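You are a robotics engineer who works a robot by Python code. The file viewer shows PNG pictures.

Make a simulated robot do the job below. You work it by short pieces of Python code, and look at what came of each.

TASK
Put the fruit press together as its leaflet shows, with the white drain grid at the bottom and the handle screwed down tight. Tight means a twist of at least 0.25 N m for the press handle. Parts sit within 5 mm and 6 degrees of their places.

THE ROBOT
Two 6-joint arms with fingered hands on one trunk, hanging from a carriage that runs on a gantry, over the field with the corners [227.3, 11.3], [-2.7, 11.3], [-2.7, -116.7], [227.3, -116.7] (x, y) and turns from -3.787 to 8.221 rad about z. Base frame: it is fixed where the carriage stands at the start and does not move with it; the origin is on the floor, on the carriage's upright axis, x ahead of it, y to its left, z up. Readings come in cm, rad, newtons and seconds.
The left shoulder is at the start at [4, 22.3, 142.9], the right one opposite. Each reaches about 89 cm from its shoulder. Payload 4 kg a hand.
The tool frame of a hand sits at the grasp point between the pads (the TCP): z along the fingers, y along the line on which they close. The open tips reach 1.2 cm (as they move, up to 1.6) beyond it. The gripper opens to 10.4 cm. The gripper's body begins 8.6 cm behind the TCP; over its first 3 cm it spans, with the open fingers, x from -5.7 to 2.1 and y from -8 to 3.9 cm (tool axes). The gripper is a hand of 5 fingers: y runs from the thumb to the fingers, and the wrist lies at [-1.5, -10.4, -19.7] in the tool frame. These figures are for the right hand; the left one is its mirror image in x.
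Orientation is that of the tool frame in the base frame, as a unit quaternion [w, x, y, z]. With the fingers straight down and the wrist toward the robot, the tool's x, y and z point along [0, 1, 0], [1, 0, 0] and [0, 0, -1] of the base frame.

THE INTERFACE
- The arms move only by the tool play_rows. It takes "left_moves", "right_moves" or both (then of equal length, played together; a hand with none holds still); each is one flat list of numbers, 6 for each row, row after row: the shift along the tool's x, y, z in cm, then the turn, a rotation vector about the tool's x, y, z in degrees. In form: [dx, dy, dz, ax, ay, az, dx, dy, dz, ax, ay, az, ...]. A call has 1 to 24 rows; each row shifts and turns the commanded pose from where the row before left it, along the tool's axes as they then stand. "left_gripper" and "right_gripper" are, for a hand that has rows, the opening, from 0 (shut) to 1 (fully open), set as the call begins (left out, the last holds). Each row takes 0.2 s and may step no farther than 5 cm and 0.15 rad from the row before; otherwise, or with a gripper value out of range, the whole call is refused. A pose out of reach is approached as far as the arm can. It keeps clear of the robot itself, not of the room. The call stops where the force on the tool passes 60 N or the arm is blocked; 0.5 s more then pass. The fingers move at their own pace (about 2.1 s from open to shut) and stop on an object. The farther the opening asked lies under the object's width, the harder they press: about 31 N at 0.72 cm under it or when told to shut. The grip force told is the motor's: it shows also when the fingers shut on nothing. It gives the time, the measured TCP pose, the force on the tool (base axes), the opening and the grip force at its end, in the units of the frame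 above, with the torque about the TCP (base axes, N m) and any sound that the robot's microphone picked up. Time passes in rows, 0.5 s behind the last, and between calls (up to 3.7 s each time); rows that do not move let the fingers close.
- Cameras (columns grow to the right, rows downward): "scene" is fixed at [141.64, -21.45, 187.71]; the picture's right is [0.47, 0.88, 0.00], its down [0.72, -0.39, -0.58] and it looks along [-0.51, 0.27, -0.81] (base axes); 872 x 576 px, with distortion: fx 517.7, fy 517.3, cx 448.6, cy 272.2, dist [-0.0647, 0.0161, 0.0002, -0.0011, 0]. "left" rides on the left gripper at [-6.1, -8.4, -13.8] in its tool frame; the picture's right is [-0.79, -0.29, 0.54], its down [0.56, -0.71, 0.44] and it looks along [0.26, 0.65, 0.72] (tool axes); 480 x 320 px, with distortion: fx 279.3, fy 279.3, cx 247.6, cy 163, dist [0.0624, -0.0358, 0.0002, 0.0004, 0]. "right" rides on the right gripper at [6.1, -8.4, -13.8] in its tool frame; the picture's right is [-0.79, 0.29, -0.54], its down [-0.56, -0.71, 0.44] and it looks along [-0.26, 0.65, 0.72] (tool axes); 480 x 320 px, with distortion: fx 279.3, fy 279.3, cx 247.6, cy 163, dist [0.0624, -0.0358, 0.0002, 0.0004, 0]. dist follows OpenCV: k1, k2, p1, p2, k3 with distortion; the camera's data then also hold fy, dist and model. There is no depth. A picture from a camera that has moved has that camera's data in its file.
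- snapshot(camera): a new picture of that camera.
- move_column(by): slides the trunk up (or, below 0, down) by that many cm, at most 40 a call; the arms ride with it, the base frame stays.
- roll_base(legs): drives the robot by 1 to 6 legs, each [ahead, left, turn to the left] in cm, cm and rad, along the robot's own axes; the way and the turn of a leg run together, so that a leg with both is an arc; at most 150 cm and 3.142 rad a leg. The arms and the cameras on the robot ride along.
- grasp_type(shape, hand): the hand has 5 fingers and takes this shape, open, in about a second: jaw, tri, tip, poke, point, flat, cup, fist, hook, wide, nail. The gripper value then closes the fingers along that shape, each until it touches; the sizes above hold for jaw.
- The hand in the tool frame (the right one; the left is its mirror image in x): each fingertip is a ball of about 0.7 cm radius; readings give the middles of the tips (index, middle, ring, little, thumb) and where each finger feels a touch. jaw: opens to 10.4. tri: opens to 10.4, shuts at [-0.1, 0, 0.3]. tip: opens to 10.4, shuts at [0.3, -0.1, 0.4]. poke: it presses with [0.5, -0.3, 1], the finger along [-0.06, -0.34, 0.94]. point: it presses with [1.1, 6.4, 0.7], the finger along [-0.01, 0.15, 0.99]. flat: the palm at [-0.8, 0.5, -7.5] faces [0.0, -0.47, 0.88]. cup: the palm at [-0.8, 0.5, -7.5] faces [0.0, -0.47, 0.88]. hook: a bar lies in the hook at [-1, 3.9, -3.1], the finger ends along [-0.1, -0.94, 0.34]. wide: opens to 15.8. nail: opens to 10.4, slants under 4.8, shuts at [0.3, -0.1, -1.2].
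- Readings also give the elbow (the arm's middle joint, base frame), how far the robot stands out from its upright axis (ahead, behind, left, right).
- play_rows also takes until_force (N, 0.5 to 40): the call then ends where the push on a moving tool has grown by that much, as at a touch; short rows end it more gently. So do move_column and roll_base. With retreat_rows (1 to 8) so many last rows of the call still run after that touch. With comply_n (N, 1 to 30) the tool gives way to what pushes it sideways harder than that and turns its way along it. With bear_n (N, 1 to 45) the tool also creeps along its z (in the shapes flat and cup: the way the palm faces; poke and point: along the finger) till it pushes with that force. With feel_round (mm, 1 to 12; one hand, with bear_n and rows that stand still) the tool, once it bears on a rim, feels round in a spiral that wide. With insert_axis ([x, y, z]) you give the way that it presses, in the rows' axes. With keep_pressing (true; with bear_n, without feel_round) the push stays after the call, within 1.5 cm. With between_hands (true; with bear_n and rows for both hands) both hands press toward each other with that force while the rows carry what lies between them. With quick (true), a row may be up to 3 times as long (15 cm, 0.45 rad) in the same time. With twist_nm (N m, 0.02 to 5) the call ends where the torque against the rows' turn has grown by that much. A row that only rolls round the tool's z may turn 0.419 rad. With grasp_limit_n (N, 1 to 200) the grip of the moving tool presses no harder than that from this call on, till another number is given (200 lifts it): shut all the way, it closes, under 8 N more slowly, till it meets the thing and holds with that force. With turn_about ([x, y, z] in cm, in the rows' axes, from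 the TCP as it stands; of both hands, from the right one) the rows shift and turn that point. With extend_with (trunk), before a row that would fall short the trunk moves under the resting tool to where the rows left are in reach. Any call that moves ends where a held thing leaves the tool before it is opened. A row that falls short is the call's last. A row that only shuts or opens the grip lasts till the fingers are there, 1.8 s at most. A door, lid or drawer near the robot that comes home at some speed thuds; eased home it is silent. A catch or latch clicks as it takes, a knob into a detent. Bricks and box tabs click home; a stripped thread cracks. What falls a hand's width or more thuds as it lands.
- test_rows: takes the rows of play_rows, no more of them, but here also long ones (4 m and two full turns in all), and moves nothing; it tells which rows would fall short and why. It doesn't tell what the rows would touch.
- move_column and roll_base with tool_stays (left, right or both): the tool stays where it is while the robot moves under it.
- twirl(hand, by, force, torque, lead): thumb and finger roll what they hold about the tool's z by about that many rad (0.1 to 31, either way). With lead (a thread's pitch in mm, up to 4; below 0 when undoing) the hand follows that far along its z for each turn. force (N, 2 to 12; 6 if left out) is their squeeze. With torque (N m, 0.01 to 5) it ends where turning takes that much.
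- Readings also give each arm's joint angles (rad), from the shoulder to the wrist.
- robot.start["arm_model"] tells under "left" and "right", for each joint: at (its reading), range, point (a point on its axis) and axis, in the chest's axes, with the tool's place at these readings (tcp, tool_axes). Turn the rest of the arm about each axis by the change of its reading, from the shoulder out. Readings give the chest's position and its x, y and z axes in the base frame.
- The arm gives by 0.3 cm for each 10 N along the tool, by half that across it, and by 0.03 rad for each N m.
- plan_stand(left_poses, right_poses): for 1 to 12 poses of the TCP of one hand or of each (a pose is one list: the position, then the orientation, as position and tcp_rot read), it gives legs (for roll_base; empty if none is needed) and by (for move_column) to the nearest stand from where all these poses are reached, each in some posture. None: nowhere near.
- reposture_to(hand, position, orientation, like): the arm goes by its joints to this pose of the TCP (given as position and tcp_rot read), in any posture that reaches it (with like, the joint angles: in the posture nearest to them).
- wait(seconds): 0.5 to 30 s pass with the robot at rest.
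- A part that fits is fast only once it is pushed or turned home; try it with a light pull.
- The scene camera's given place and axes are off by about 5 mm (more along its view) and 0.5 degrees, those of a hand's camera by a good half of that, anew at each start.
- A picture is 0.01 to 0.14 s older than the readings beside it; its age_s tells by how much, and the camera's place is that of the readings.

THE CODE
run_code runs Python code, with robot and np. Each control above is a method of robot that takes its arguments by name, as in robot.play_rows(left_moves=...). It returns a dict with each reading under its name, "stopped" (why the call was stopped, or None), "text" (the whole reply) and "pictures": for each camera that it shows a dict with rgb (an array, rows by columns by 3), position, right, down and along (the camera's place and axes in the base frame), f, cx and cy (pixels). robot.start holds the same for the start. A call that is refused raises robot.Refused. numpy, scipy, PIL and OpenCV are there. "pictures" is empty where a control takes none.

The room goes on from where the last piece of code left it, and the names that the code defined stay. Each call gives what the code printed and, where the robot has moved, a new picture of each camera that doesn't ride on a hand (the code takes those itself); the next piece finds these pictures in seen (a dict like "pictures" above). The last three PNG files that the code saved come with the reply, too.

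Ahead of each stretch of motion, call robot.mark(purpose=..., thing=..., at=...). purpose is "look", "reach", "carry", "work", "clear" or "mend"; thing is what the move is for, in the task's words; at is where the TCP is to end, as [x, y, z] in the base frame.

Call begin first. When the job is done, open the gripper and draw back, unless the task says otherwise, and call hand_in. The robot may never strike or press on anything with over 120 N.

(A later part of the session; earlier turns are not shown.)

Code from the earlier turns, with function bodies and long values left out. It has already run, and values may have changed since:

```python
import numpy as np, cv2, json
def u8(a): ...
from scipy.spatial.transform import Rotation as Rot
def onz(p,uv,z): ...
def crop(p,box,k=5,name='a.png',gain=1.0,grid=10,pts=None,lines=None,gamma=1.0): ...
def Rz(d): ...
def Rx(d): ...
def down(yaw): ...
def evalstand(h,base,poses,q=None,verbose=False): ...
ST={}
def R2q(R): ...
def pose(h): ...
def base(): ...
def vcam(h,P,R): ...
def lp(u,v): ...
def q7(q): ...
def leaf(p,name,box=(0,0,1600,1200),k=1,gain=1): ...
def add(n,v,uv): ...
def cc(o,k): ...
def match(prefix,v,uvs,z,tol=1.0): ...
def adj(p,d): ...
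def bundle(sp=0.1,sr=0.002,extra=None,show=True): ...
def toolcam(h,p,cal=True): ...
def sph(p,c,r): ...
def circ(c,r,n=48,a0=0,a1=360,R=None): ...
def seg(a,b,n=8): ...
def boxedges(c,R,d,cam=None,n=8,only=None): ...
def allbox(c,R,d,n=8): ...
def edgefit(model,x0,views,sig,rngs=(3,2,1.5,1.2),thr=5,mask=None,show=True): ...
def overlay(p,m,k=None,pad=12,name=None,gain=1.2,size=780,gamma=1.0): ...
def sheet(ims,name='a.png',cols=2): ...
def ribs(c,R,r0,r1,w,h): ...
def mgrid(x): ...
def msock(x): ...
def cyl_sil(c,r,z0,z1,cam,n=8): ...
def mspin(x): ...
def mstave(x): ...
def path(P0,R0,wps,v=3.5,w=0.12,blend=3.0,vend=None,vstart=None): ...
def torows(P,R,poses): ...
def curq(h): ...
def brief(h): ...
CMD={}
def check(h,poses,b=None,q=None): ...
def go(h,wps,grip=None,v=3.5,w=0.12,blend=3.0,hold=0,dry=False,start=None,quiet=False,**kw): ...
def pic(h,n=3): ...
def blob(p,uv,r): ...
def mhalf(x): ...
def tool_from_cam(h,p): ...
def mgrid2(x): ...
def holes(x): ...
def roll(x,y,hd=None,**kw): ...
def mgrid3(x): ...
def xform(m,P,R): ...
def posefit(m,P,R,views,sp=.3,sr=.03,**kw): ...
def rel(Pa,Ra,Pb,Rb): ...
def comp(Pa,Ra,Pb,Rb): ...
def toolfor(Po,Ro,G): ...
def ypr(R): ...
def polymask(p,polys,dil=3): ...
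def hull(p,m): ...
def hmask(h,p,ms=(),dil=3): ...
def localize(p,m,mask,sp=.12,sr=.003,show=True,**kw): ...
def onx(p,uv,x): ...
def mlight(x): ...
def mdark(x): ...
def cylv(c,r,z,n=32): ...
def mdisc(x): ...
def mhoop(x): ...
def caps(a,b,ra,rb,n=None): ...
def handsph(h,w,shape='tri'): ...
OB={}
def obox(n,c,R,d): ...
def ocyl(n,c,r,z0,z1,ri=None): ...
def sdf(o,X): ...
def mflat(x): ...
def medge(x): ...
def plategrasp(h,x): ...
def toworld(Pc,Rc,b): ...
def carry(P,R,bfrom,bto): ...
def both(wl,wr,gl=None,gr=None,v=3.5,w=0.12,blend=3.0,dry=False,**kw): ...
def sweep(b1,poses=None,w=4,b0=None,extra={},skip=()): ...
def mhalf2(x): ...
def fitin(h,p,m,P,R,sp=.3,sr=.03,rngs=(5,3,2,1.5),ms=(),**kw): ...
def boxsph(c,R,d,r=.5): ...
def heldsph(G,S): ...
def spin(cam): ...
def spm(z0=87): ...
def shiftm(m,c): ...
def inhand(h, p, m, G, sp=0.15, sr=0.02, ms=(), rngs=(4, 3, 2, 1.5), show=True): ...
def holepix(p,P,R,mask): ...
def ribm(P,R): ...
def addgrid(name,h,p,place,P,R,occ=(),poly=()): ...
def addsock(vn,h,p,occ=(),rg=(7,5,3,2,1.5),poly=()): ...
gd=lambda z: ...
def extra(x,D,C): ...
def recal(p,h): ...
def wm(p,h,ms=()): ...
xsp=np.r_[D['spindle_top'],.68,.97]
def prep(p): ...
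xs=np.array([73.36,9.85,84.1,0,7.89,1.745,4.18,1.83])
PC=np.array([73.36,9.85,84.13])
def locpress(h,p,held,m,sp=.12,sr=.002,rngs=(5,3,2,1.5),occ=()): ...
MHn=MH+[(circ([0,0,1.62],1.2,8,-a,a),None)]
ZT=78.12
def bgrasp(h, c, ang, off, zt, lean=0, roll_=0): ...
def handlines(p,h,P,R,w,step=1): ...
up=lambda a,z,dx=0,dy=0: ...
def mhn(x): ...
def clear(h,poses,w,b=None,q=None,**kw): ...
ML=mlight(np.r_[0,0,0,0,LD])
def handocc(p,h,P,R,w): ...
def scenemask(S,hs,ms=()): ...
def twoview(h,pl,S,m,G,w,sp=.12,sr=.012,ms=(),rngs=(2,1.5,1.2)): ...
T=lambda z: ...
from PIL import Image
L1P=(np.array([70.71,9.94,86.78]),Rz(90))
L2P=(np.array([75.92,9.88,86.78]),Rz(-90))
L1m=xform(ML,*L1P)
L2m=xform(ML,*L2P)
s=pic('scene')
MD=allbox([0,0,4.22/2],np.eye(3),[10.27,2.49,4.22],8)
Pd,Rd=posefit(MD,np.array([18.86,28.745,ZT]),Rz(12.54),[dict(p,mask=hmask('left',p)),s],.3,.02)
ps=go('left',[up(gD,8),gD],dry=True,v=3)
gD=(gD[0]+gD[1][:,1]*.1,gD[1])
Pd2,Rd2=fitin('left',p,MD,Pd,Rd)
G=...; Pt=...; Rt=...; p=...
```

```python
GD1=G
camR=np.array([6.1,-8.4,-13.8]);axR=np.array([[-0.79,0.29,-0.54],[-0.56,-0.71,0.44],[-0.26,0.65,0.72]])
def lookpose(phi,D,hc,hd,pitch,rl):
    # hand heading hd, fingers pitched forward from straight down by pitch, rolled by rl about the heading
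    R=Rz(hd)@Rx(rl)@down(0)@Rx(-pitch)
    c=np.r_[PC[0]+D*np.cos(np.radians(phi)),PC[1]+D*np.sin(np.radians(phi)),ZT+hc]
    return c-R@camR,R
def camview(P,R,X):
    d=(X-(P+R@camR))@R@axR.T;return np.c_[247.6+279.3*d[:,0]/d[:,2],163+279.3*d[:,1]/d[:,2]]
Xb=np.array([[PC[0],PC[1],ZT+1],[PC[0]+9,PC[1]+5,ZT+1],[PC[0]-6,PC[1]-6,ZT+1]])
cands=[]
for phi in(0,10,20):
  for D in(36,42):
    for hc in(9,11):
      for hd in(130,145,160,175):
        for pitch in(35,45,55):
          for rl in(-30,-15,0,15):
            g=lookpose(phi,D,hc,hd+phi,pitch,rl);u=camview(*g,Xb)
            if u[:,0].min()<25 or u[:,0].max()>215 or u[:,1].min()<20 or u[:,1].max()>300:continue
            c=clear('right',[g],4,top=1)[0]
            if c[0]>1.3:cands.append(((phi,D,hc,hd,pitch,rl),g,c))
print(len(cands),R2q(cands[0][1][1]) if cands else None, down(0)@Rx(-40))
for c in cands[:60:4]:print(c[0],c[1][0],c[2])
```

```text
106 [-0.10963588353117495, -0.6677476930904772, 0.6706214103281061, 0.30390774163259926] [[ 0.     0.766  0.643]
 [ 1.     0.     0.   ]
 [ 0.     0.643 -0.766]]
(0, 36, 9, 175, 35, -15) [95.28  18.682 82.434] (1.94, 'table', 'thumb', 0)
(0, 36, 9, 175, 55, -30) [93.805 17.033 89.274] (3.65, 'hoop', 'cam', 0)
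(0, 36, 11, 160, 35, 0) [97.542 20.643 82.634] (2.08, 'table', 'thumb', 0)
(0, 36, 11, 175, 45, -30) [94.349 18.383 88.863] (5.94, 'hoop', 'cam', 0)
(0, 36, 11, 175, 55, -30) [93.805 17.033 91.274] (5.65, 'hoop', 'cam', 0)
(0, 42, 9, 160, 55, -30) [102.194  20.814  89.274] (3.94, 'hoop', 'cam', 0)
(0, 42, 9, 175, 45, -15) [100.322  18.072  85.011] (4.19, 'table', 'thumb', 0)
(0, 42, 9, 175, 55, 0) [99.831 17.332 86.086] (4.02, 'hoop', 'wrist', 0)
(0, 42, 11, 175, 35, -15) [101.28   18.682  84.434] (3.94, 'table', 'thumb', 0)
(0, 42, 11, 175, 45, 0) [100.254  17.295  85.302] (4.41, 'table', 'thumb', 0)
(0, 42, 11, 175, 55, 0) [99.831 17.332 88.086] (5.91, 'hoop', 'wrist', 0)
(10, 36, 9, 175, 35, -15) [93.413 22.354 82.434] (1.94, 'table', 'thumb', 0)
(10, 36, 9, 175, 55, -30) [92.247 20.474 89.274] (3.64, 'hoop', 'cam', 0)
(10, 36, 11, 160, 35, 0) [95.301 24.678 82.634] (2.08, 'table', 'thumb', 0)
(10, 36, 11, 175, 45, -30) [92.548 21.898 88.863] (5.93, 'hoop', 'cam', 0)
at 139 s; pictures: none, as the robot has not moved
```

```python
import time
plD1=toolfor(np.array([PC[0],PC[1]-2.55,90.2]),np.eye(3),GD1)
def hpose(tip,ang,lean=15,L=16.2,z=ZT+2.5):
    # left hand on the rod, far knob centre at tip, rod heading ang
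    return bgrasp('left',np.array(tip),ang+180,L,z,lean)
pc2=np.array(PC[:2])
pk=[hpose(pc2+[-6,-5],62),hpose(pc2+[0,0],62),hpose(pc2+[4.5,2.8],62)]
hp=hpose([47,-4.6],-2)
gD2=bgrasp('right',pc2+Rz(30)[:2,0]*10.5,30,3.6,ZT+2.6,28)
plD2=bgrasp('right',pc2+[0,2.55],0,3.6,90.2+2.6,28)
t=time.time()
for x in(70,80,90,100,110):
  for y in(-58,-50,-42):
    for hd in(90,105,120):
      for z in (143,135):
        B=(x,y,hd,z)
        a=evalstand('left',B,[up(plD1,12),plD1])[0];b=evalstand('left',B,[up(hp,10),hp])[0];c=evalstand('left',B,pk)[0]
        if max(a,c)<.2:continue
        d=max((evalstand('right',B,[k[1]])[0],k[0]) for k in cands[::9])
        e=evalstand('right',B,[up(gD2,10),gD2])[0]
        print(B,np.round([a,b,c,d[0],e],2),d[1])
print(time.time()-t)
```

```text
(90, -58, 90, 143) [ 0.34 -1.    0.18 -1.   -1.  ] (20, 36, 11, 175, 55, -30)
(90, -58, 90, 135) [ 0.33 -1.    0.12 -1.   -1.  ] (20, 36, 11, 175, 55, -30)
(90, -50, 90, 143) [ 0.32 -1.    0.14 -1.   -1.  ] (20, 36, 11, 175, 55, -30)
(90, -50, 90, 135) [ 0.31  0.39  0.06 -1.   -1.  ] (20, 36, 11, 175, 55, -30)
(90, -42, 90, 143) [ 0.29  0.21  0.09 -1.   -1.  ] (20, 36, 11, 175, 55, -30)
(90, -42, 90, 135) [ 0.22 -1.   -1.    0.42  0.05] (0, 36, 11, 175, 35, -30)
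(100, -58, 90, 143) [ 0.55 -1.    0.34 -1.   -1.  ] (20, 36, 11, 175, 55, -30)
(100, -58, 90, 135) [ 0.51 -1.    0.32 -1.   -1.  ] (20, 36, 11, 175, 55, -30)
(100, -58, 105, 135) [ 0.25 -1.    0.1  -1.   -1.  ] (20, 36, 11, 175, 55, -30)
(100, -50, 90, 143) [ 0.58 -1.    0.33 -1.   -1.  ] (20, 36, 11, 175, 55, -30)
(100, -50, 90, 135) [ 0.4 -1.   0.3 -1.  -1. ] (20, 36, 11, 175, 55, -30)
(100, -50, 105, 143) [ 0.26 -1.    0.15 -1.   -1.  ] (20, 36, 11, 175, 55, -30)
(100, -50, 105, 135) [ 0.25 -1.    0.07 -1.   -1.  ] (20, 36, 11, 175, 55, -30)
(100, -42, 90, 143) [ 0.47 -1.    0.31 -1.   -1.  ] (20, 36, 11, 175, 55, -30)
(100, -42, 90, 135) [ 0.34 -1.    0.27  0.25 -1.  ] (0, 36, 11, 175, 35, -30)
(100, -42, 105, 143) [ 0.28 -1.    0.14  0.23 -1.  ] (0, 36, 11, 175, 35, -30)
(100, -42, 105, 135) [ 0.26 -1.    0.05  0.5   0.1 ] (0, 36, 11, 175, 35, -30)
(110, -58, 90, 143) [ 0.49 -1.    0.51 -1.   -1.  ] (20, 36, 11, 175, 55, -30)
(110, -58, 90, 135) [ 0.59 -1.    0.52 -1.   -1.  ] (20, 36, 11, 175, 55, -30)
(110, -58, 105, 135) [ 0.25 -1.    0.28 -1.   -1.  ] (20, 36, 11, 175, 55, -30)
(110, -50, 90, 143) [ 0.72 -1.    0.53 -1.   -1.  ] (20, 36, 11, 175, 55, -30)
(110, -50, 90, 135) [ 0.56 -1.    0.55 -1.   -1.  ] (20, 36, 11, 175, 55, -30)
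(110, -50, 105, 143) [ 0.48 -1.    0.32 -1.   -1.  ] (20, 36, 11, 175, 55, -30)
(110, -50, 105, 135) [ 0.46 -1.    0.29 -1.   -1.  ] (20, 36, 11, 175, 55, -30)
(110, -42, 90, 143) [ 0.58 -1.    0.55 -1.   -1.  ] (20, 36, 11, 175, 55, -30)
(110, -42, 90, 135) [ 0.45 -1.    0.59 -1.   -1.  ] (20, 36, 11, 175, 55, -30)
(110, -42, 105, 143) [ 0.54 -1.    0.34 -1.   -1.  ] (20, 36, 11, 175, 55, -30)
(110, -42, 105, 135) [ 0.35 -1.    0.31  0.31 -1.  ] (0, 36, 11, 175, 35, -30)
(110, -42, 120, 143) [ 0.23 -1.    0.15  0.46 -1.  ] (0, 36, 11, 175, 35, -30)
(110, -42, 120, 135) [ 0.21 -1.    0.08  0.59  0.19] (0, 42, 11, 175, 45, 0)
24.57025647163391
at 139 s; pictures: none, as the robot has not moved
```

```python
t=time.time();res=[]
for x in(96,104,112):
  for y in(-40,-34,-28):
    for hd in(91,100,110):
      for z in (143,137):
        B=(x,y,hd,z)
        a=evalstand('left',B,[up(plD1,12),plD1])[0];c=evalstand('left',B,pk)[0]
        if min(a,c)<.15:continue
        b=evalstand('left',B,[up(hp,10),hp])[0]
        d=max((evalstand('right',B,[k[1]])[0],k[0]) for k in cands[::5])
        e=evalstand('right',B,[up(gD2,10),gD2])[0]
        print(B,np.round([a,b,c,d[0],e],2),d[1])
print(time.time()-t)
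```

```text
(96, -40, 91, 143) [ 0.4 -1.   0.2 -1.  -1. ] (20, 42, 11, 175, 55, -30)
(96, -34, 91, 143) [ 0.21 -1.    0.19  0.2  -1.  ] (0, 36, 11, 175, 35, -15)
(104, -40, 91, 143) [ 0.45 -1.    0.4  -1.   -1.  ] (20, 42, 11, 175, 55, -30)
(104, -40, 91, 137) [ 0.34 -1.    0.38  0.25 -1.  ] (0, 42, 9, 160, 55, -30)
(104, -40, 100, 143) [ 0.51 -1.    0.28 -1.   -1.  ] (20, 42, 11, 175, 55, -30)
(104, -40, 100, 137) [ 0.35 -1.    0.25  0.5  -1.  ] (0, 42, 9, 160, 55, -30)
(104, -40, 110, 143) [ 0.3  -1.    0.16  0.31  0.13] (0, 42, 9, 160, 55, -30)
(104, -34, 91, 143) [ 0.27 -1.    0.4  -1.   -1.  ] (20, 42, 11, 175, 55, -30)
(104, -34, 91, 137) [ 0.16 -1.    0.39  0.36 -1.  ] (0, 42, 9, 160, 55, -30)
(104, -34, 100, 143) [ 0.38 -1.    0.29  0.47 -1.  ] (0, 42, 9, 160, 55, -30)
(104, -34, 100, 137) [ 0.28 -1.    0.26  0.51 -1.  ] (0, 42, 9, 160, 55, -30)
(104, -34, 110, 143) [ 0.35 -1.    0.18  0.58  0.04] (0, 42, 11, 175, 45, -15)
(104, -28, 100, 143) [ 0.21 -1.    0.32  0.5  -1.  ] (0, 42, 9, 160, 55, -30)
(104, -28, 110, 143) [ 0.35 -1.    0.2   0.61 -1.  ] (0, 42, 11, 175, 55, 0)
(112, -40, 91, 143) [ 0.57 -1.    0.59 -1.   -1.  ] (20, 42, 11, 175, 55, -30)
(112, -40, 91, 137) [ 0.47 -1.    0.6  -1.   -1.  ] (20, 42, 11, 175, 55, -30)
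(112, -40, 100, 143) [ 0.62 -1.    0.46 -1.   -1.  ] (20, 42, 11, 175, 55, -30)
(112, -40, 100, 137) [ 0.5  -1.    0.47  0.38 -1.  ] (0, 42, 9, 160, 55, -30)
(112, -40, 110, 143) [ 0.5  -1.    0.32  0.22 -1.  ] (0, 42, 9, 160, 55, -30)
(112, -40, 110, 137) [ 0.37 -1.    0.3   0.54 -1.  ] (0, 42, 9, 160, 55, -30)
(112, -34, 100, 143) [ 0.5  -1.    0.49  0.37 -1.  ] (0, 42, 9, 160, 55, -30)
(112, -34, 100, 137) [ 0.4  -1.    0.51  0.35 -1.  ] (0, 42, 11, 175, 55, 0)
(112, -34, 110, 143) [ 0.48 -1.    0.36  0.51 -1.  ] (0, 42, 9, 160, 55, -30)
(112, -34, 110, 137) [ 0.34 -1.    0.34  0.51 -1.  ] (0, 42, 9, 160, 55, -30)
(112, -28, 100, 143) [ 0.33 -1.    0.53  0.34 -1.  ] (0, 42, 11, 175, 55, 0)
(112, -28, 110, 143) [ 0.46 -1.    0.4   0.48 -1.  ] (0, 42, 9, 160, 55, -30)
(112, -28, 110, 137) [ 0.36 -1.    0.4   0.5  -1.  ] (10, 42, 9, 160, 55, -30)
31.960908889770508
at 139 s; pictures: none, as the robot has not moved
```

```python
B2=(110,-35,105,143.)
print(evalstand('left',B2,[up(plD1,12),plD1])[0],evalstand('left',B2,pk)[0])
o=sorted([(round(evalstand('right',B2,[k[1]])[0],2),k[0],k[2][0]) for k in cands],reverse=True)[:14]
for x in o:print(x)
SD=boxsph([0,0,2.11],np.eye(3),[10.27,2.49,4.22])
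sweep(B2,w=3,extra={'left':heldsph(GD1,SD)})
r=roll(*B2[:3])
p=pic('left');Image.fromarray(u8(p['rgb'])).resize((1440,960),Image.BICUBIC).save('a.png')
print(pose('left')[0],pose('right')[0],ypr(pose('right')[1]))
```

```text
0.5302193049608193 0.37168400309773886
(np.float64(0.46), (0, 42, 9, 160, 55, -30), 3.94)
(np.float64(0.45), (0, 42, 11, 175, 55, -30), 6.0)
(np.float64(0.43), (0, 42, 11, 175, 45, -30), 6.23)
(np.float64(0.43), (0, 42, 9, 175, 45, -30), 4.32)
(np.float64(0.42), (0, 42, 11, 175, 45, -15), 6.19)
(np.float64(0.4), (0, 42, 11, 175, 35, -15), 3.94)
(np.float64(0.4), (0, 42, 9, 175, 35, -30), 4.24)
(np.float64(0.39), (0, 42, 11, 175, 35, -30), 6.24)
(np.float64(0.39), (0, 42, 11, 160, 35, 0), 2.08)
(np.float64(0.37), (0, 42, 9, 175, 55, -30), 4.1)
(np.float64(0.35), (0, 36, 11, 175, 55, -30), 5.65)
(np.float64(0.33), (0, 42, 9, 175, 35, -15), 1.94)
(np.float64(0.33), (0, 36, 9, 175, 45, -30), 3.94)
(np.float64(0.32), (0, 36, 11, 175, 45, -30), 5.94)
sweep left [(5.4, 'spindle', 'held', 0), (9.42, 'sill', 'index', 0), (11.3, 'L1', 'held', 0)]
sweep right [(17.96, 'leafback', 'index', 0), (18.21, 'leaflet', 'index', 0), (20.8, 'wall', 'index', 0)]
base [110.31 -35.15 105.22 142.94] None []
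[ 60.2    5.96 105.24] [154.13  25.38 112.09] [ 148.676   -0.079 -179.859]
at 143 s; pictures: scene, a.png
```

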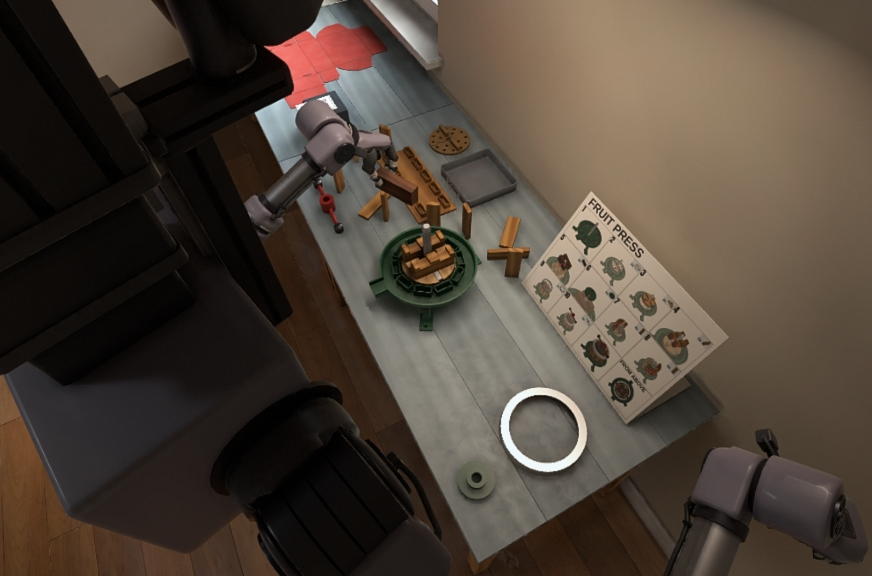

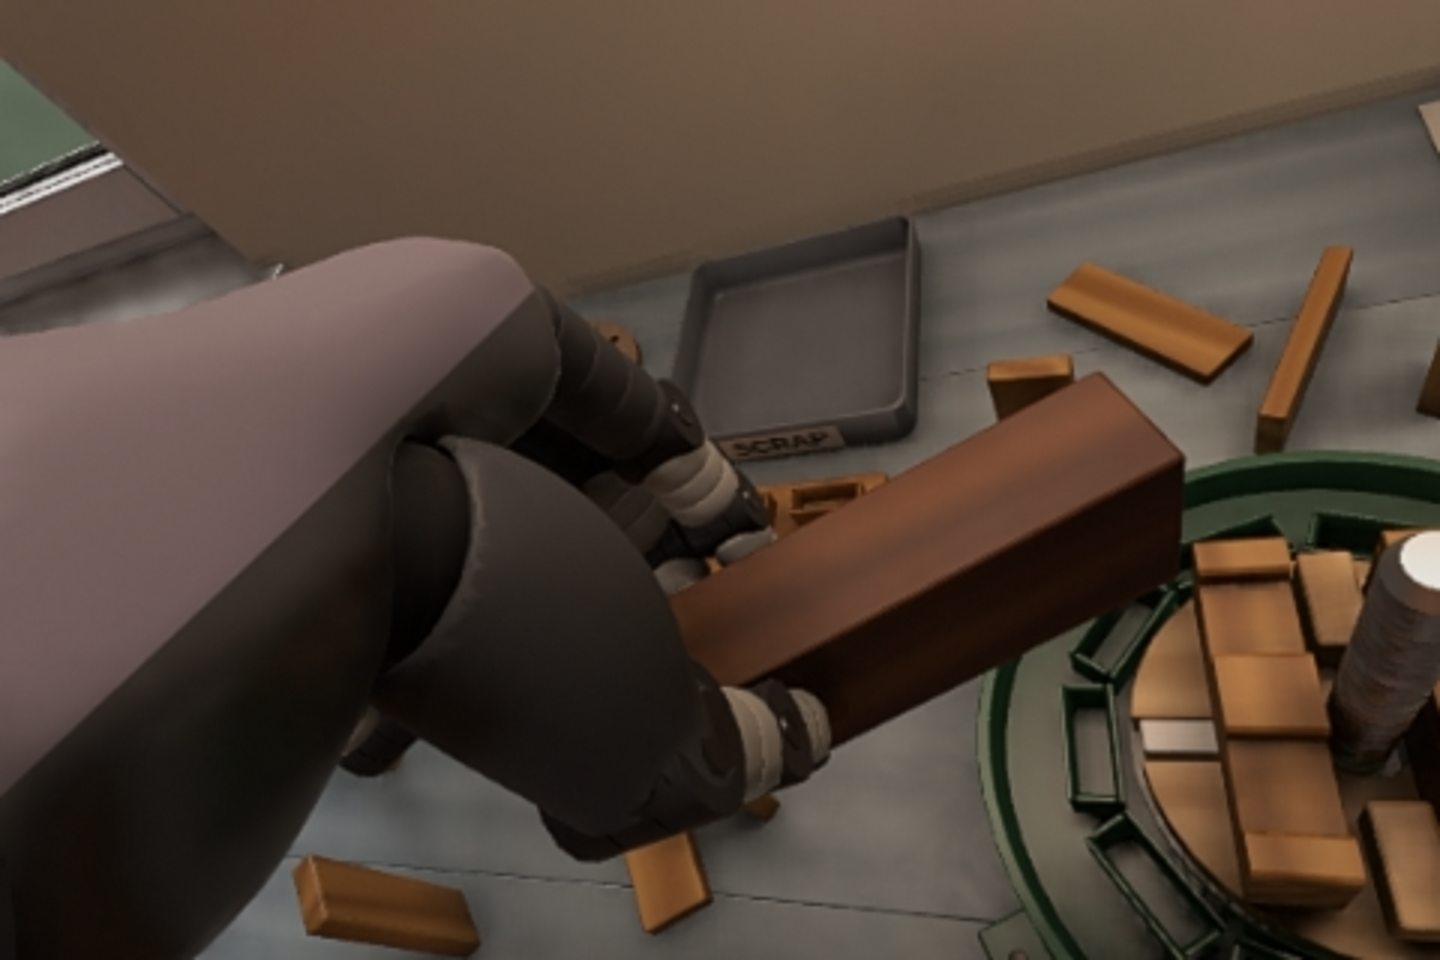

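```python
s=pic('scene')
G2=twoview('left',p,s,MD,GD1,2.5);print(GD1,G2)
GD1=G2
Pt,Rt=tool_from_cam('left',p);Po,Ro=comp(Pt,Rt,*GD1);print(Po,ypr(Ro))
overlay(s,xform(MD,Po,Ro),name='a.png',gain=1.8,size=700)
tgt=np.array([PC[0],9.91-2.55,90.2])
w1=toolfor(tgt+[-1.5,-1.2,8],np.eye(3),GD1);w2=toolfor(tgt+[0,-.15,1.9],np.eye(3),GD1)
lk=lookpose(4,42,9,174,50,-28);print(lk[0],camview(*lk,Xb))
wr=[(np.array([118,18,103.]),Rot.from_matrix([pose('right')[1],lk[1]]).mean(weights=[.3,.7]).as_matrix()),up(lk,5,1,0),lk]
CMD.clear()
ps=both([w1,w2],wr,dry=True)
print(clear('left',ps['left'],2.6,extra=heldsph(GD1,SD)),clear('right',ps['right'],3.2,b=base(),q=curq('right')))
```

```text
n [30, 53] med 0.3260317341059294 x [ 0.067  0.208 -0.333 -0.007  0.003  0.018]
(array([-2.602, -0.217,  3.293]), array([[-0.976,  0.019, -0.218],
       [ 0.017,  1.   ,  0.014],
       [ 0.218,  0.01 , -0.976]])) (array([-2.682, -0.015,  3.661]), array([[-0.974,  0.038, -0.223],
       [ 0.035,  0.999,  0.019],
       [ 0.223,  0.011, -0.975]]))
[ 63.253   7.432 102.136] [28.42   2.991 -1.178]
[100.057  20.943  87.833] [[101.455 105.849]
 [109.208 150.038]
 [ 87.332  67.201]]
left 25 True (np.float64(0.61), np.float64(0.37), array([ 0.139,  0.258,  1.708,  0.625, -1.242, -0.202]))
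right 25 False (np.float64(0.42), np.float64(0.11), array([ 0.498,  0.058,  0.679,  1.718, -1.233, -2.461]))
[(0.28, 'spindle', 'held', 5), (1.02, 'L1', 'held', 24), (1.02, 'L2', 'held', 24), (3.4, 'hB', 'held', 24)] [(5.16, 'hoop', 'cam', 24), (6.08, 'table', 'cam', 24), (9.98, 'leaflet', 'thumb', 24), (11.49, 'disc', 'cam', 24)]
at 143 s; pictures: a.png
```

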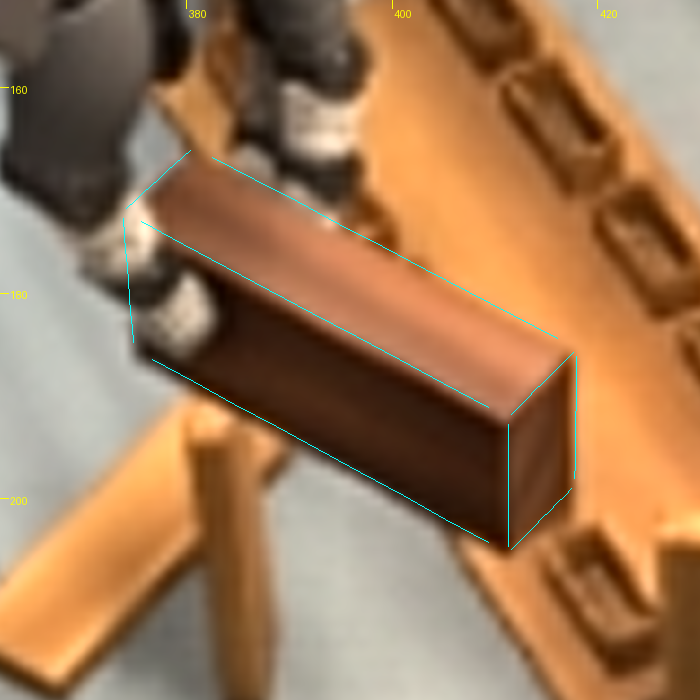

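```python
Ga=(np.array([-2.602,-0.217,3.293]),np.array([[-0.976,0.019,-0.218],[0.017,1,0.014],[0.218,0.01,-0.976]]))
GD1=(.35*Ga[0]+.65*G2[0],Rot.from_matrix([Ga[1],G2[1]]).mean(weights=[.4,.6]).as_matrix())
w1=toolfor(tgt+[-4,-2.2,9.5],Rz(4),GD1);w2=toolfor(tgt+[0,-.15,1.9],np.eye(3),GD1)
for prm in[(0,42,9,160,55,-30),(0,42,9,175,45,-30),(0,43,9.5,168,50,-28),(0,44,9.5,172,45,-22)]:
    lk=lookpose(*prm);print(prm,lk[0],camview(*lk,Xb).round().tolist())
    wr=[(np.array([120,20,101.]),Rot.from_matrix([pose('right')[1],lk[1]]).mean(weights=[.35,.65]).as_matrix()),up(lk,4,3,0),lk]
    ps=both([w1,w2],wr,dry=True,v=4,w=.13)
    print(clear('right',ps['right'],3.2,b=base(),q=curq('right')))
print(clear('left',ps['left'],2.6,extra=heldsph(GD1,SD)))
```

```text
(0, 42, 9, 160, 55, -30) [102.194  20.814  89.274] [[51.0, 70.0], [65.0, 124.0], [31.0, 20.0]]
left 20 True (np.float64(0.6), np.float64(0.36), array([ 0.139,  0.252,  1.706,  0.613, -1.24 , -0.197]))
right 20 True (np.float64(0.45), np.float64(0.16), array([ 0.298,  0.075,  0.942,  1.874, -1.064, -2.491]))
[(3.94, 'hoop', 'cam', 19), (5.92, 'table', 'cam', 19), (8.72, 'disc', 'cam', 19), (10.95, 'leaflet', 'thumb', 19)]
(0, 42, 9, 175, 45, -30) [100.349  18.383  86.863] [[132.0, 107.0], [141.0, 154.0], [119.0, 67.0]]
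left 22 True (np.float64(0.6), np.float64(0.36), array([ 0.139,  0.252,  1.706,  0.613, -1.24 , -0.197]))
right 22 True (np.float64(0.43), np.float64(0.15), array([ 0.344,  0.028,  0.916,  1.604, -1.149, -2.385]))
[(4.32, 'hoop', 'cam', 21), (6.21, 'table', 'cam', 21), (9.06, 'disc', 'cam', 21), (11.78, 'leaflet', 'thumb', 21)]
(0, 43, 9.5, 168, 50, -28) [102.096  19.557  88.333] [[93.0, 97.0], [104.0, 145.0], [76.0, 54.0]]
left 21 True (np.float64(0.6), np.float64(0.36), array([ 0.139,  0.252,  1.706,  0.613, -1.24 , -0.197]))
right 21 True (np.float64(0.45), np.float64(0.15), array([ 0.313,  0.07 ,  0.953,  1.738, -1.121, -2.374]))
[(4.73, 'hoop', 'cam', 20), (6.58, 'table', 'cam', 20), (8.94, 'disc', 'cam', 20), (11.56, 'leaflet', 'thumb', 20)]
(0, 44, 9.5, 172, 45, -22) [102.801  19.052  86.365] [[123.0, 102.0], [137.0, 146.0], [104.0, 64.0]]
left 21 True (np.float64(0.6), np.float64(0.36), array([ 0.139,  0.252,  1.706,  0.613, -1.24 , -0.197]))
right 21 True (np.float64(0.45), np.float64(0.15), array([ 0.351,  0.071,  0.89 ,  1.647, -1.141, -2.26 ]))
[(4.99, 'hoop', 'cam', 20), (5.89, 'table', 'thumb', 20), (8.9, 'disc', 'cam', 20), (11.16, 'leaflet', 'thumb', 20)]
[(0.46, 'spindle', 'held', 12), (1.02, 'L1', 'held', 20), (1.02, 'L2', 'held', 20), (3.4, 'hB', 'held', 20)]
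at 143 s; pictures: none, as the robot has not moved
```

```python
w2=toolfor(tgt+[0,-.4,1.9],np.eye(3),GD1)
lk=lookpose(0,43,9.5,168,50,-28)
wr=[(np.array([120,20,101.]),Rot.from_matrix([pose('right')[1],lk[1]]).mean(weights=[.35,.65]).as_matrix()),up(lk,4,3,0),lk]
robot.mark(purpose='carry',thing='first dark block (right hand: look under the press for the second)',at=list(np.round(w2[0],1)))
r=both([w1,w2],wr,v=4,w=.13)
p=pic('left');pr=pic('right',6);s=pic('scene')
Image.fromarray(u8(p['rgb'])).resize((1440,960),Image.BICUBIC).save('a.png')
crop(pr,(0,0,260,220),k=5,name='b.png',gamma=.7,grid=20)
```

```text
left t 147.2 P [70.14  7.04 94.84] yaw 88.3 z-axis [ 0.223  0.005 -0.975] F [-0.3, -0.4, -1.1] T [-0.02, 0.03, 0.01] w 1.76 g 31.2 stopped: None
    left_touch: [[-0.69, 1.16, 0.44], [1.02, 1.24, 0.18], -, -, [0.03, -1.38, 0.28]]
    left joints allow a turn about the tool's z of: [2.094, -2.443]
    right joints allow a turn about the tool's z of: [1.396, -1.396]
right t 147.2 P [101.75  19.47  88.27] yaw -162.4 z-axis [-0.689  0.456 -0.563] F [-0.6, 0.6, -0.7] T [0.02, 0.03, 0.03] w 3.16 g 0.0 stopped: None
    left_touch: [[-0.69, 1.16, 0.44], [1.02, 1.24, 0.18], -, -, [0.03, -1.38, 0.28]]
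    left joints allow a turn about the tool's z of: [2.094, -2.443]
    right joints allow a turn about the tool's z of: [1.396, -1.396]
at 147 s; pictures: scene, a.png, b.png
```

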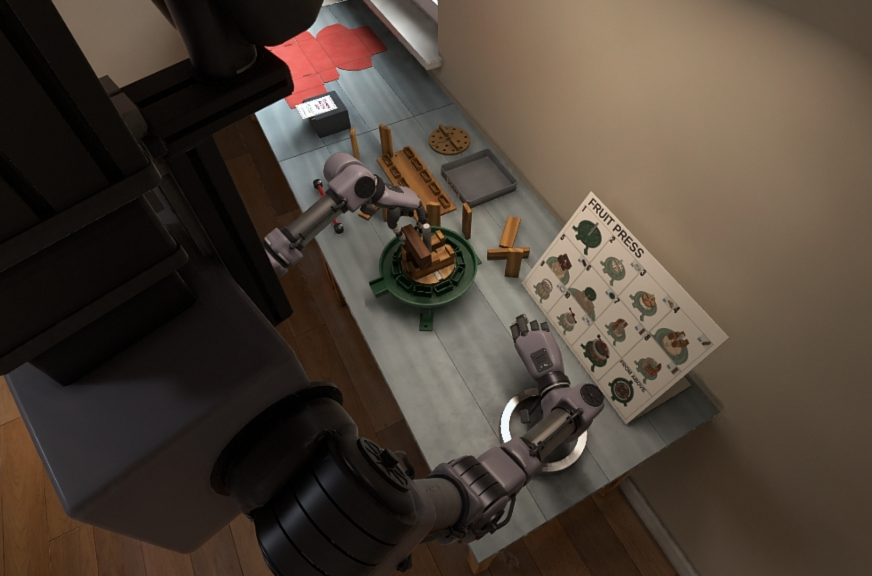

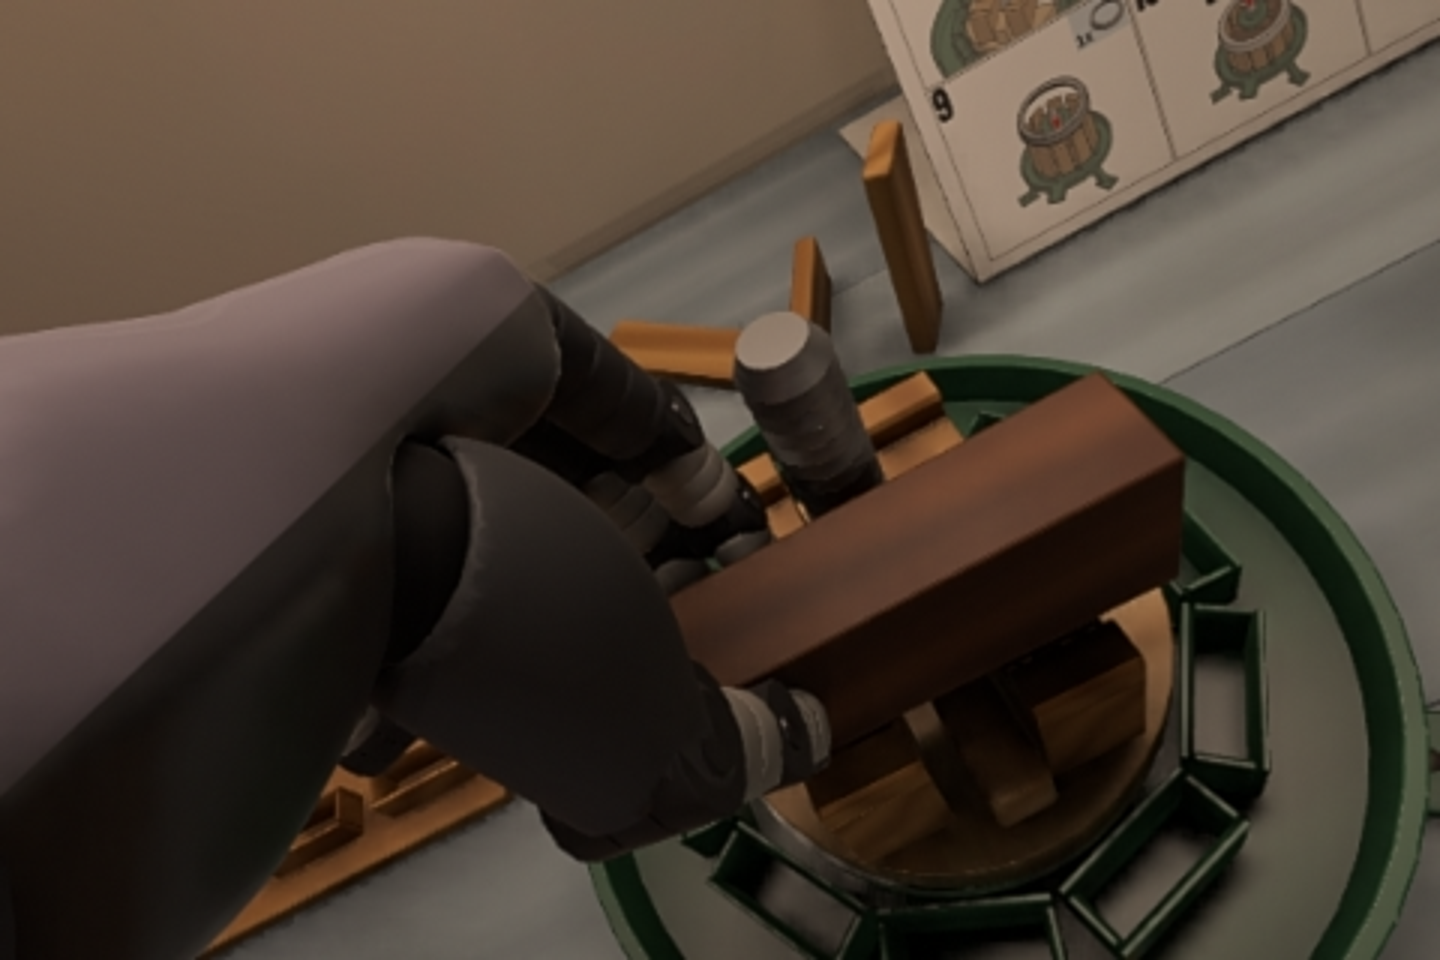

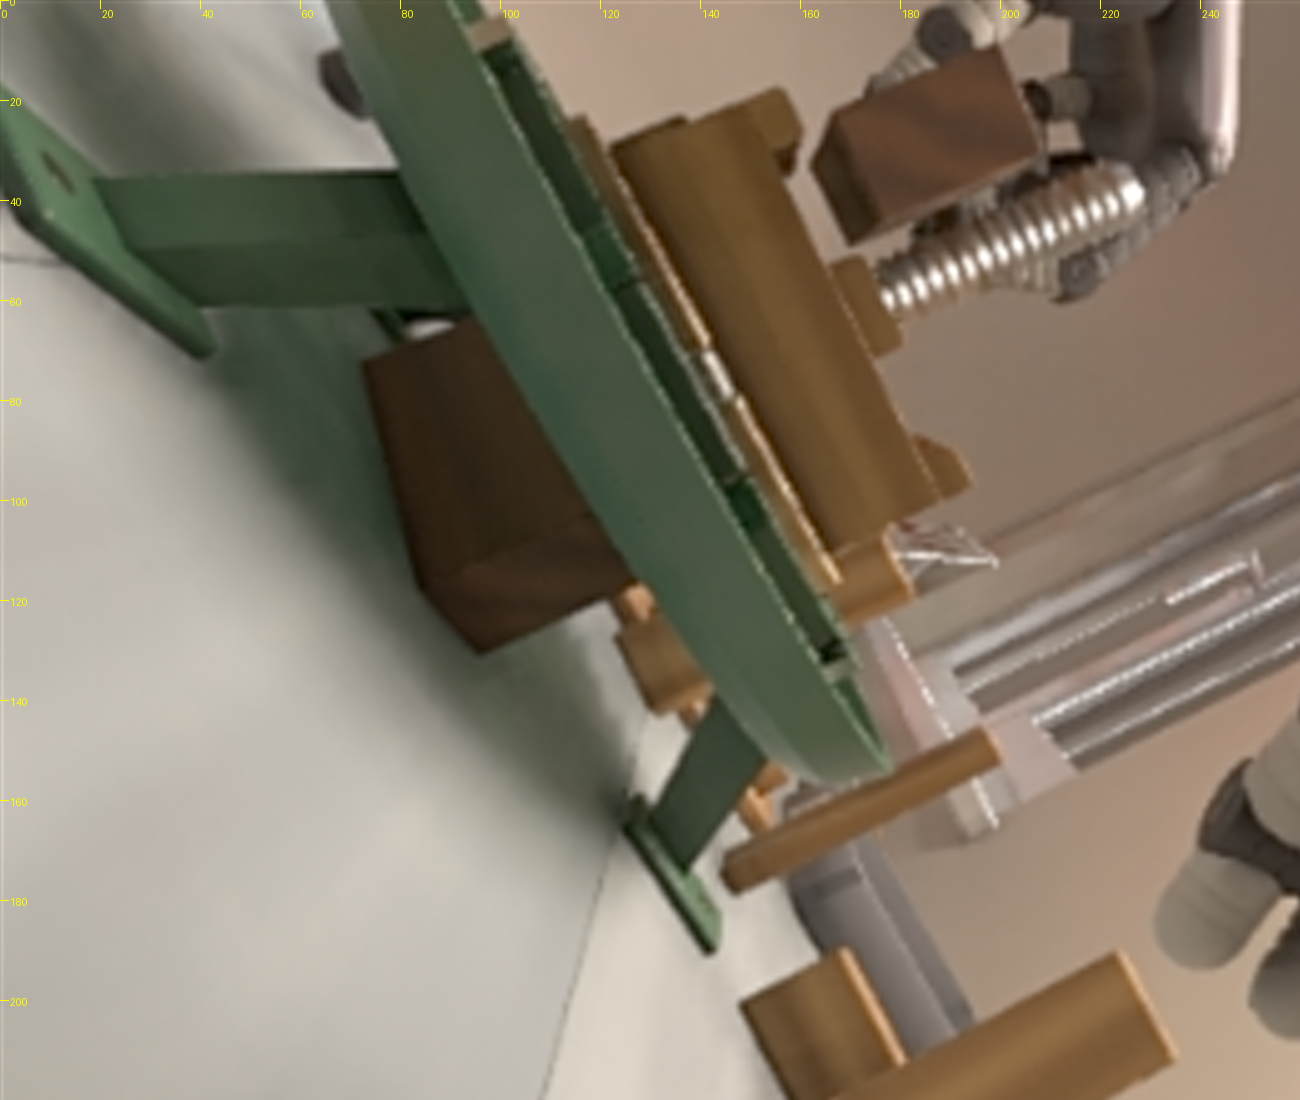

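```python
LOOK=pr
top=[(circ(xsp[:3],.68,16),None)]
prl=localize(pr,L1m+L2m+[(circ(np.r_[pc2,86.2],12.3,40),lambda X,c:(X[:,0]>PC[0]+3))],hmask('right',pr,[xform(MD,*comp(*tool_from_cam('left',p),*GD1))]),sp=.15,sr=.004)
for nm,v in(('raw',pr),('loc',prl)):
    X=onz(v,np.array([[72.3,72.3],[83.3,115.5],[96,131.]]),ZT);print(nm,X,np.linalg.norm(np.diff(X,axis=0),axis=1))
Xc=onz(prl,np.array([[72.3,72.3],[83.3,115.5],[96,131.]]),ZT)
d=Xc[1]-Xc[0];a=np.degrees(np.arctan2(d[1],d[0]));c=(Xc[0]+Xc[2])/2;print(a,c)
def mD2(x):return xform(MD,np.array([x[0],x[1],ZT]),Rz(x[2]))
bowlmask=lambda v:polymask(v,[hull(v,[(circ(np.r_[pc2,z],12.4,40),None) for z in(82.9,86.3)])],1)
x2=edgefit(mD2,[c[0],c[1],a],[dict(prl,mask=bowlmask(prl))],[1,1,10]);print(x2)
lines=[l for l,_ in mD2(x2)]+[circ(np.r_[pc2,z],r_,60) for z,r_ in((86.2,12.3),(83.0,12.3))]+[l for l,_ in L2m]
crop(prl,(0,0,220,200),k=6,name='a.png',gamma=.7,grid=20,lines=lines)
```

```text
n [48] med 0.24121886862551625 x [-0.126 -0.052  0.222 -0.003 -0.003 -0.001]
raw [[69.482  6.195 78.12 ]
 [77.796 11.465 78.12 ]
 [76.886 13.77  78.12 ]] [9.843 2.478]
loc [[70.073  6.287 78.12 ]
 [78.326 11.506 78.12 ]
 [77.382 13.789 78.12 ]] [9.764 2.471]
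32.30720860331785 [73.728 10.038 78.12 ]
n [34] med 0.1438750658707615 x [73.922 10.032 31.515]
[73.922 10.032 31.515]
at 147 s; pictures: a.png
```

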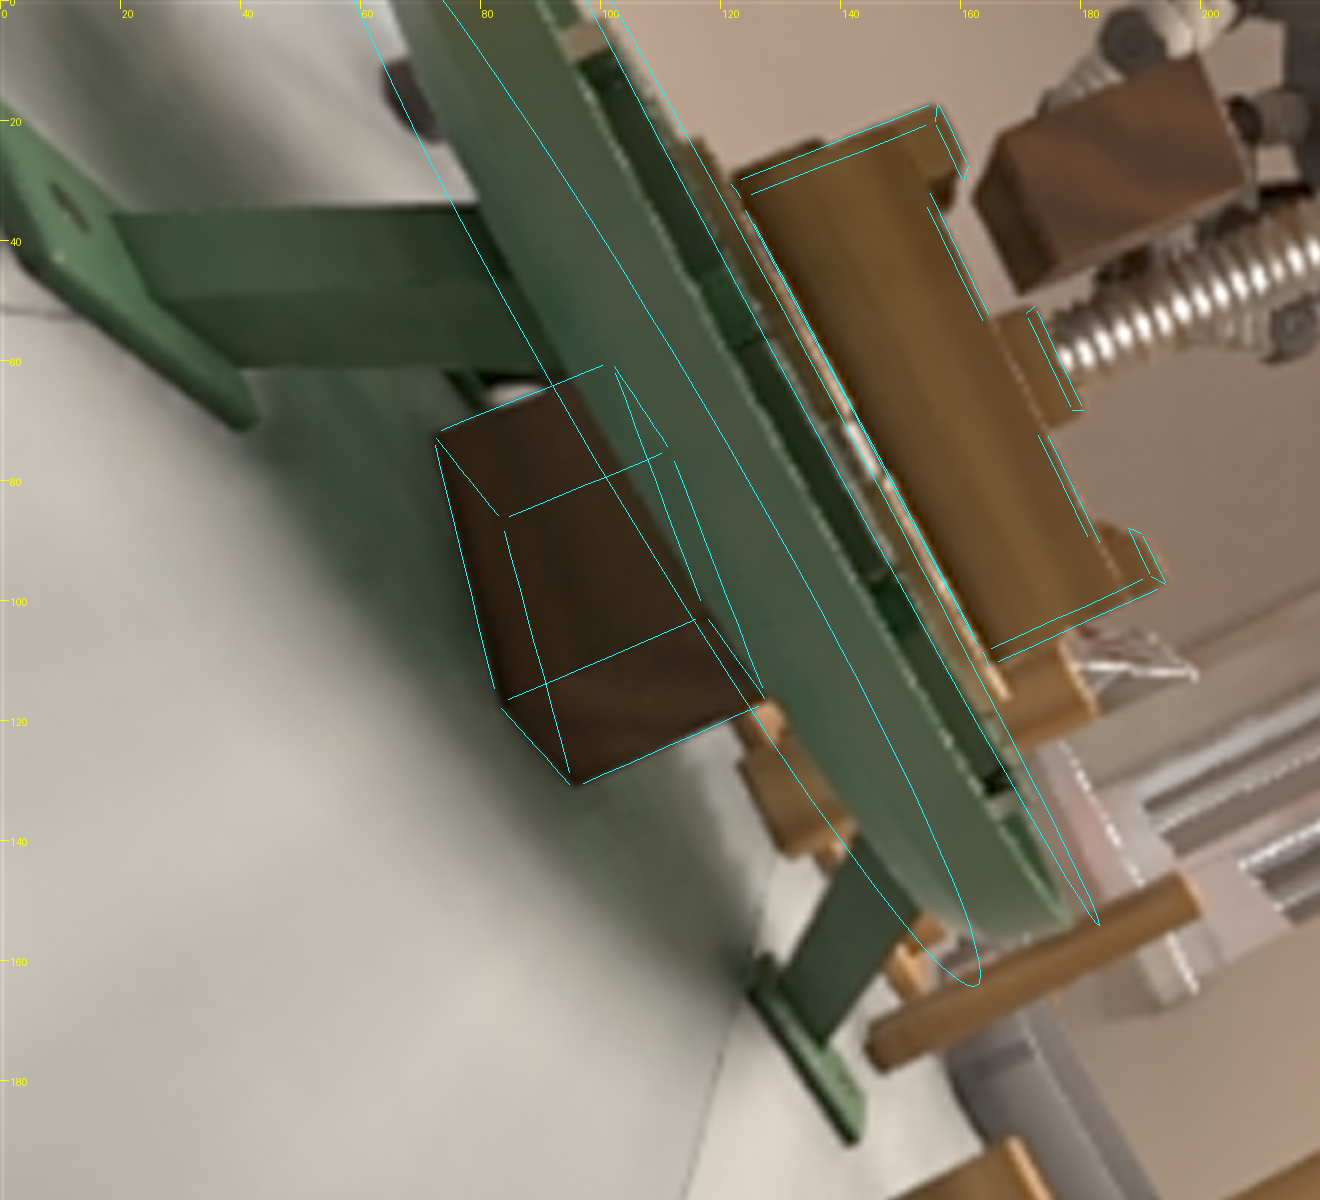

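```python
DB2=x2.copy()
Pt,Rt=tool_from_cam('left',p);Po,Ro=comp(Pt,Rt,*GD1);print('nominal',Po,ypr(Ro))
held=xform(MD,Po,Ro)
q=locpress('left',p,[held],msock(xs),occ=[L1m,L2m,MHn if False else L1m])
Pt2,Rt2=tool_from_cam('left',q);Po2,Ro2=comp(Pt2,Rt2,*GD1);print('loc left',Po2,ypr(Ro2))
P3,R3=posefit(MD,Po2,Ro2,[dict(q,mask=hmask('left',q)),prl,scenemask(s,[('left',Pt2,Rt2,2.5)],())],.2,.02,rngs=(3,2,1.5));print('3 views',P3,ypr(R3))
for nm,m,PP in(('L1',ML,L1P),('L2',ML,L2P)):
    a,b=posefit(m,*PP,[prl,s,dict(q,mask=hmask('left',q,[held]))],.1,.01,rngs=(2,1.5));print(nm,a,ypr(b))
crop(prl,(130,0,220,90),k=11,name='a.png',gamma=.7,grid=20,lines=[l for l,_ in xform(MD,P3,R3)+L2m])
overlay(q,xform(MD,P3,R3)+L1m+L2m,name='b.png',gain=2,size=900)
```

```text
nominal [73.622  6.908 92.069] [-0.113 -0.206 -0.269]
n [127] med 0.4300409518496717 x [ 0.143 -0.065  0.013  0.002  0.001 -0.001]
loc left [73.49   6.936 92.038] [-0.079 -0.259 -0.394]
n [26, 66, 55] med 0.30421257110825245 x [ 0.098  0.047 -0.194 -0.015 -0.009  0.002]
3 views [73.588  6.982 91.844] [ 0.024 -0.782 -1.265]
n [14, 43, 20] med 0.24533622352822215 x [ 0.076  0.008 -0.027 -0.007  0.002 -0.002]
L1 [70.786  9.948 86.753] [89.891  0.38   0.126]
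n [31, 47, 30] med 0.14527254575267853 x [ 0.001 -0.011  0.022 -0.001  0.008 -0.003]
L2 [75.921  9.869 86.802] [-90.181  -0.035  -0.451]
at 147 s; pictures: a.png, b.png
```

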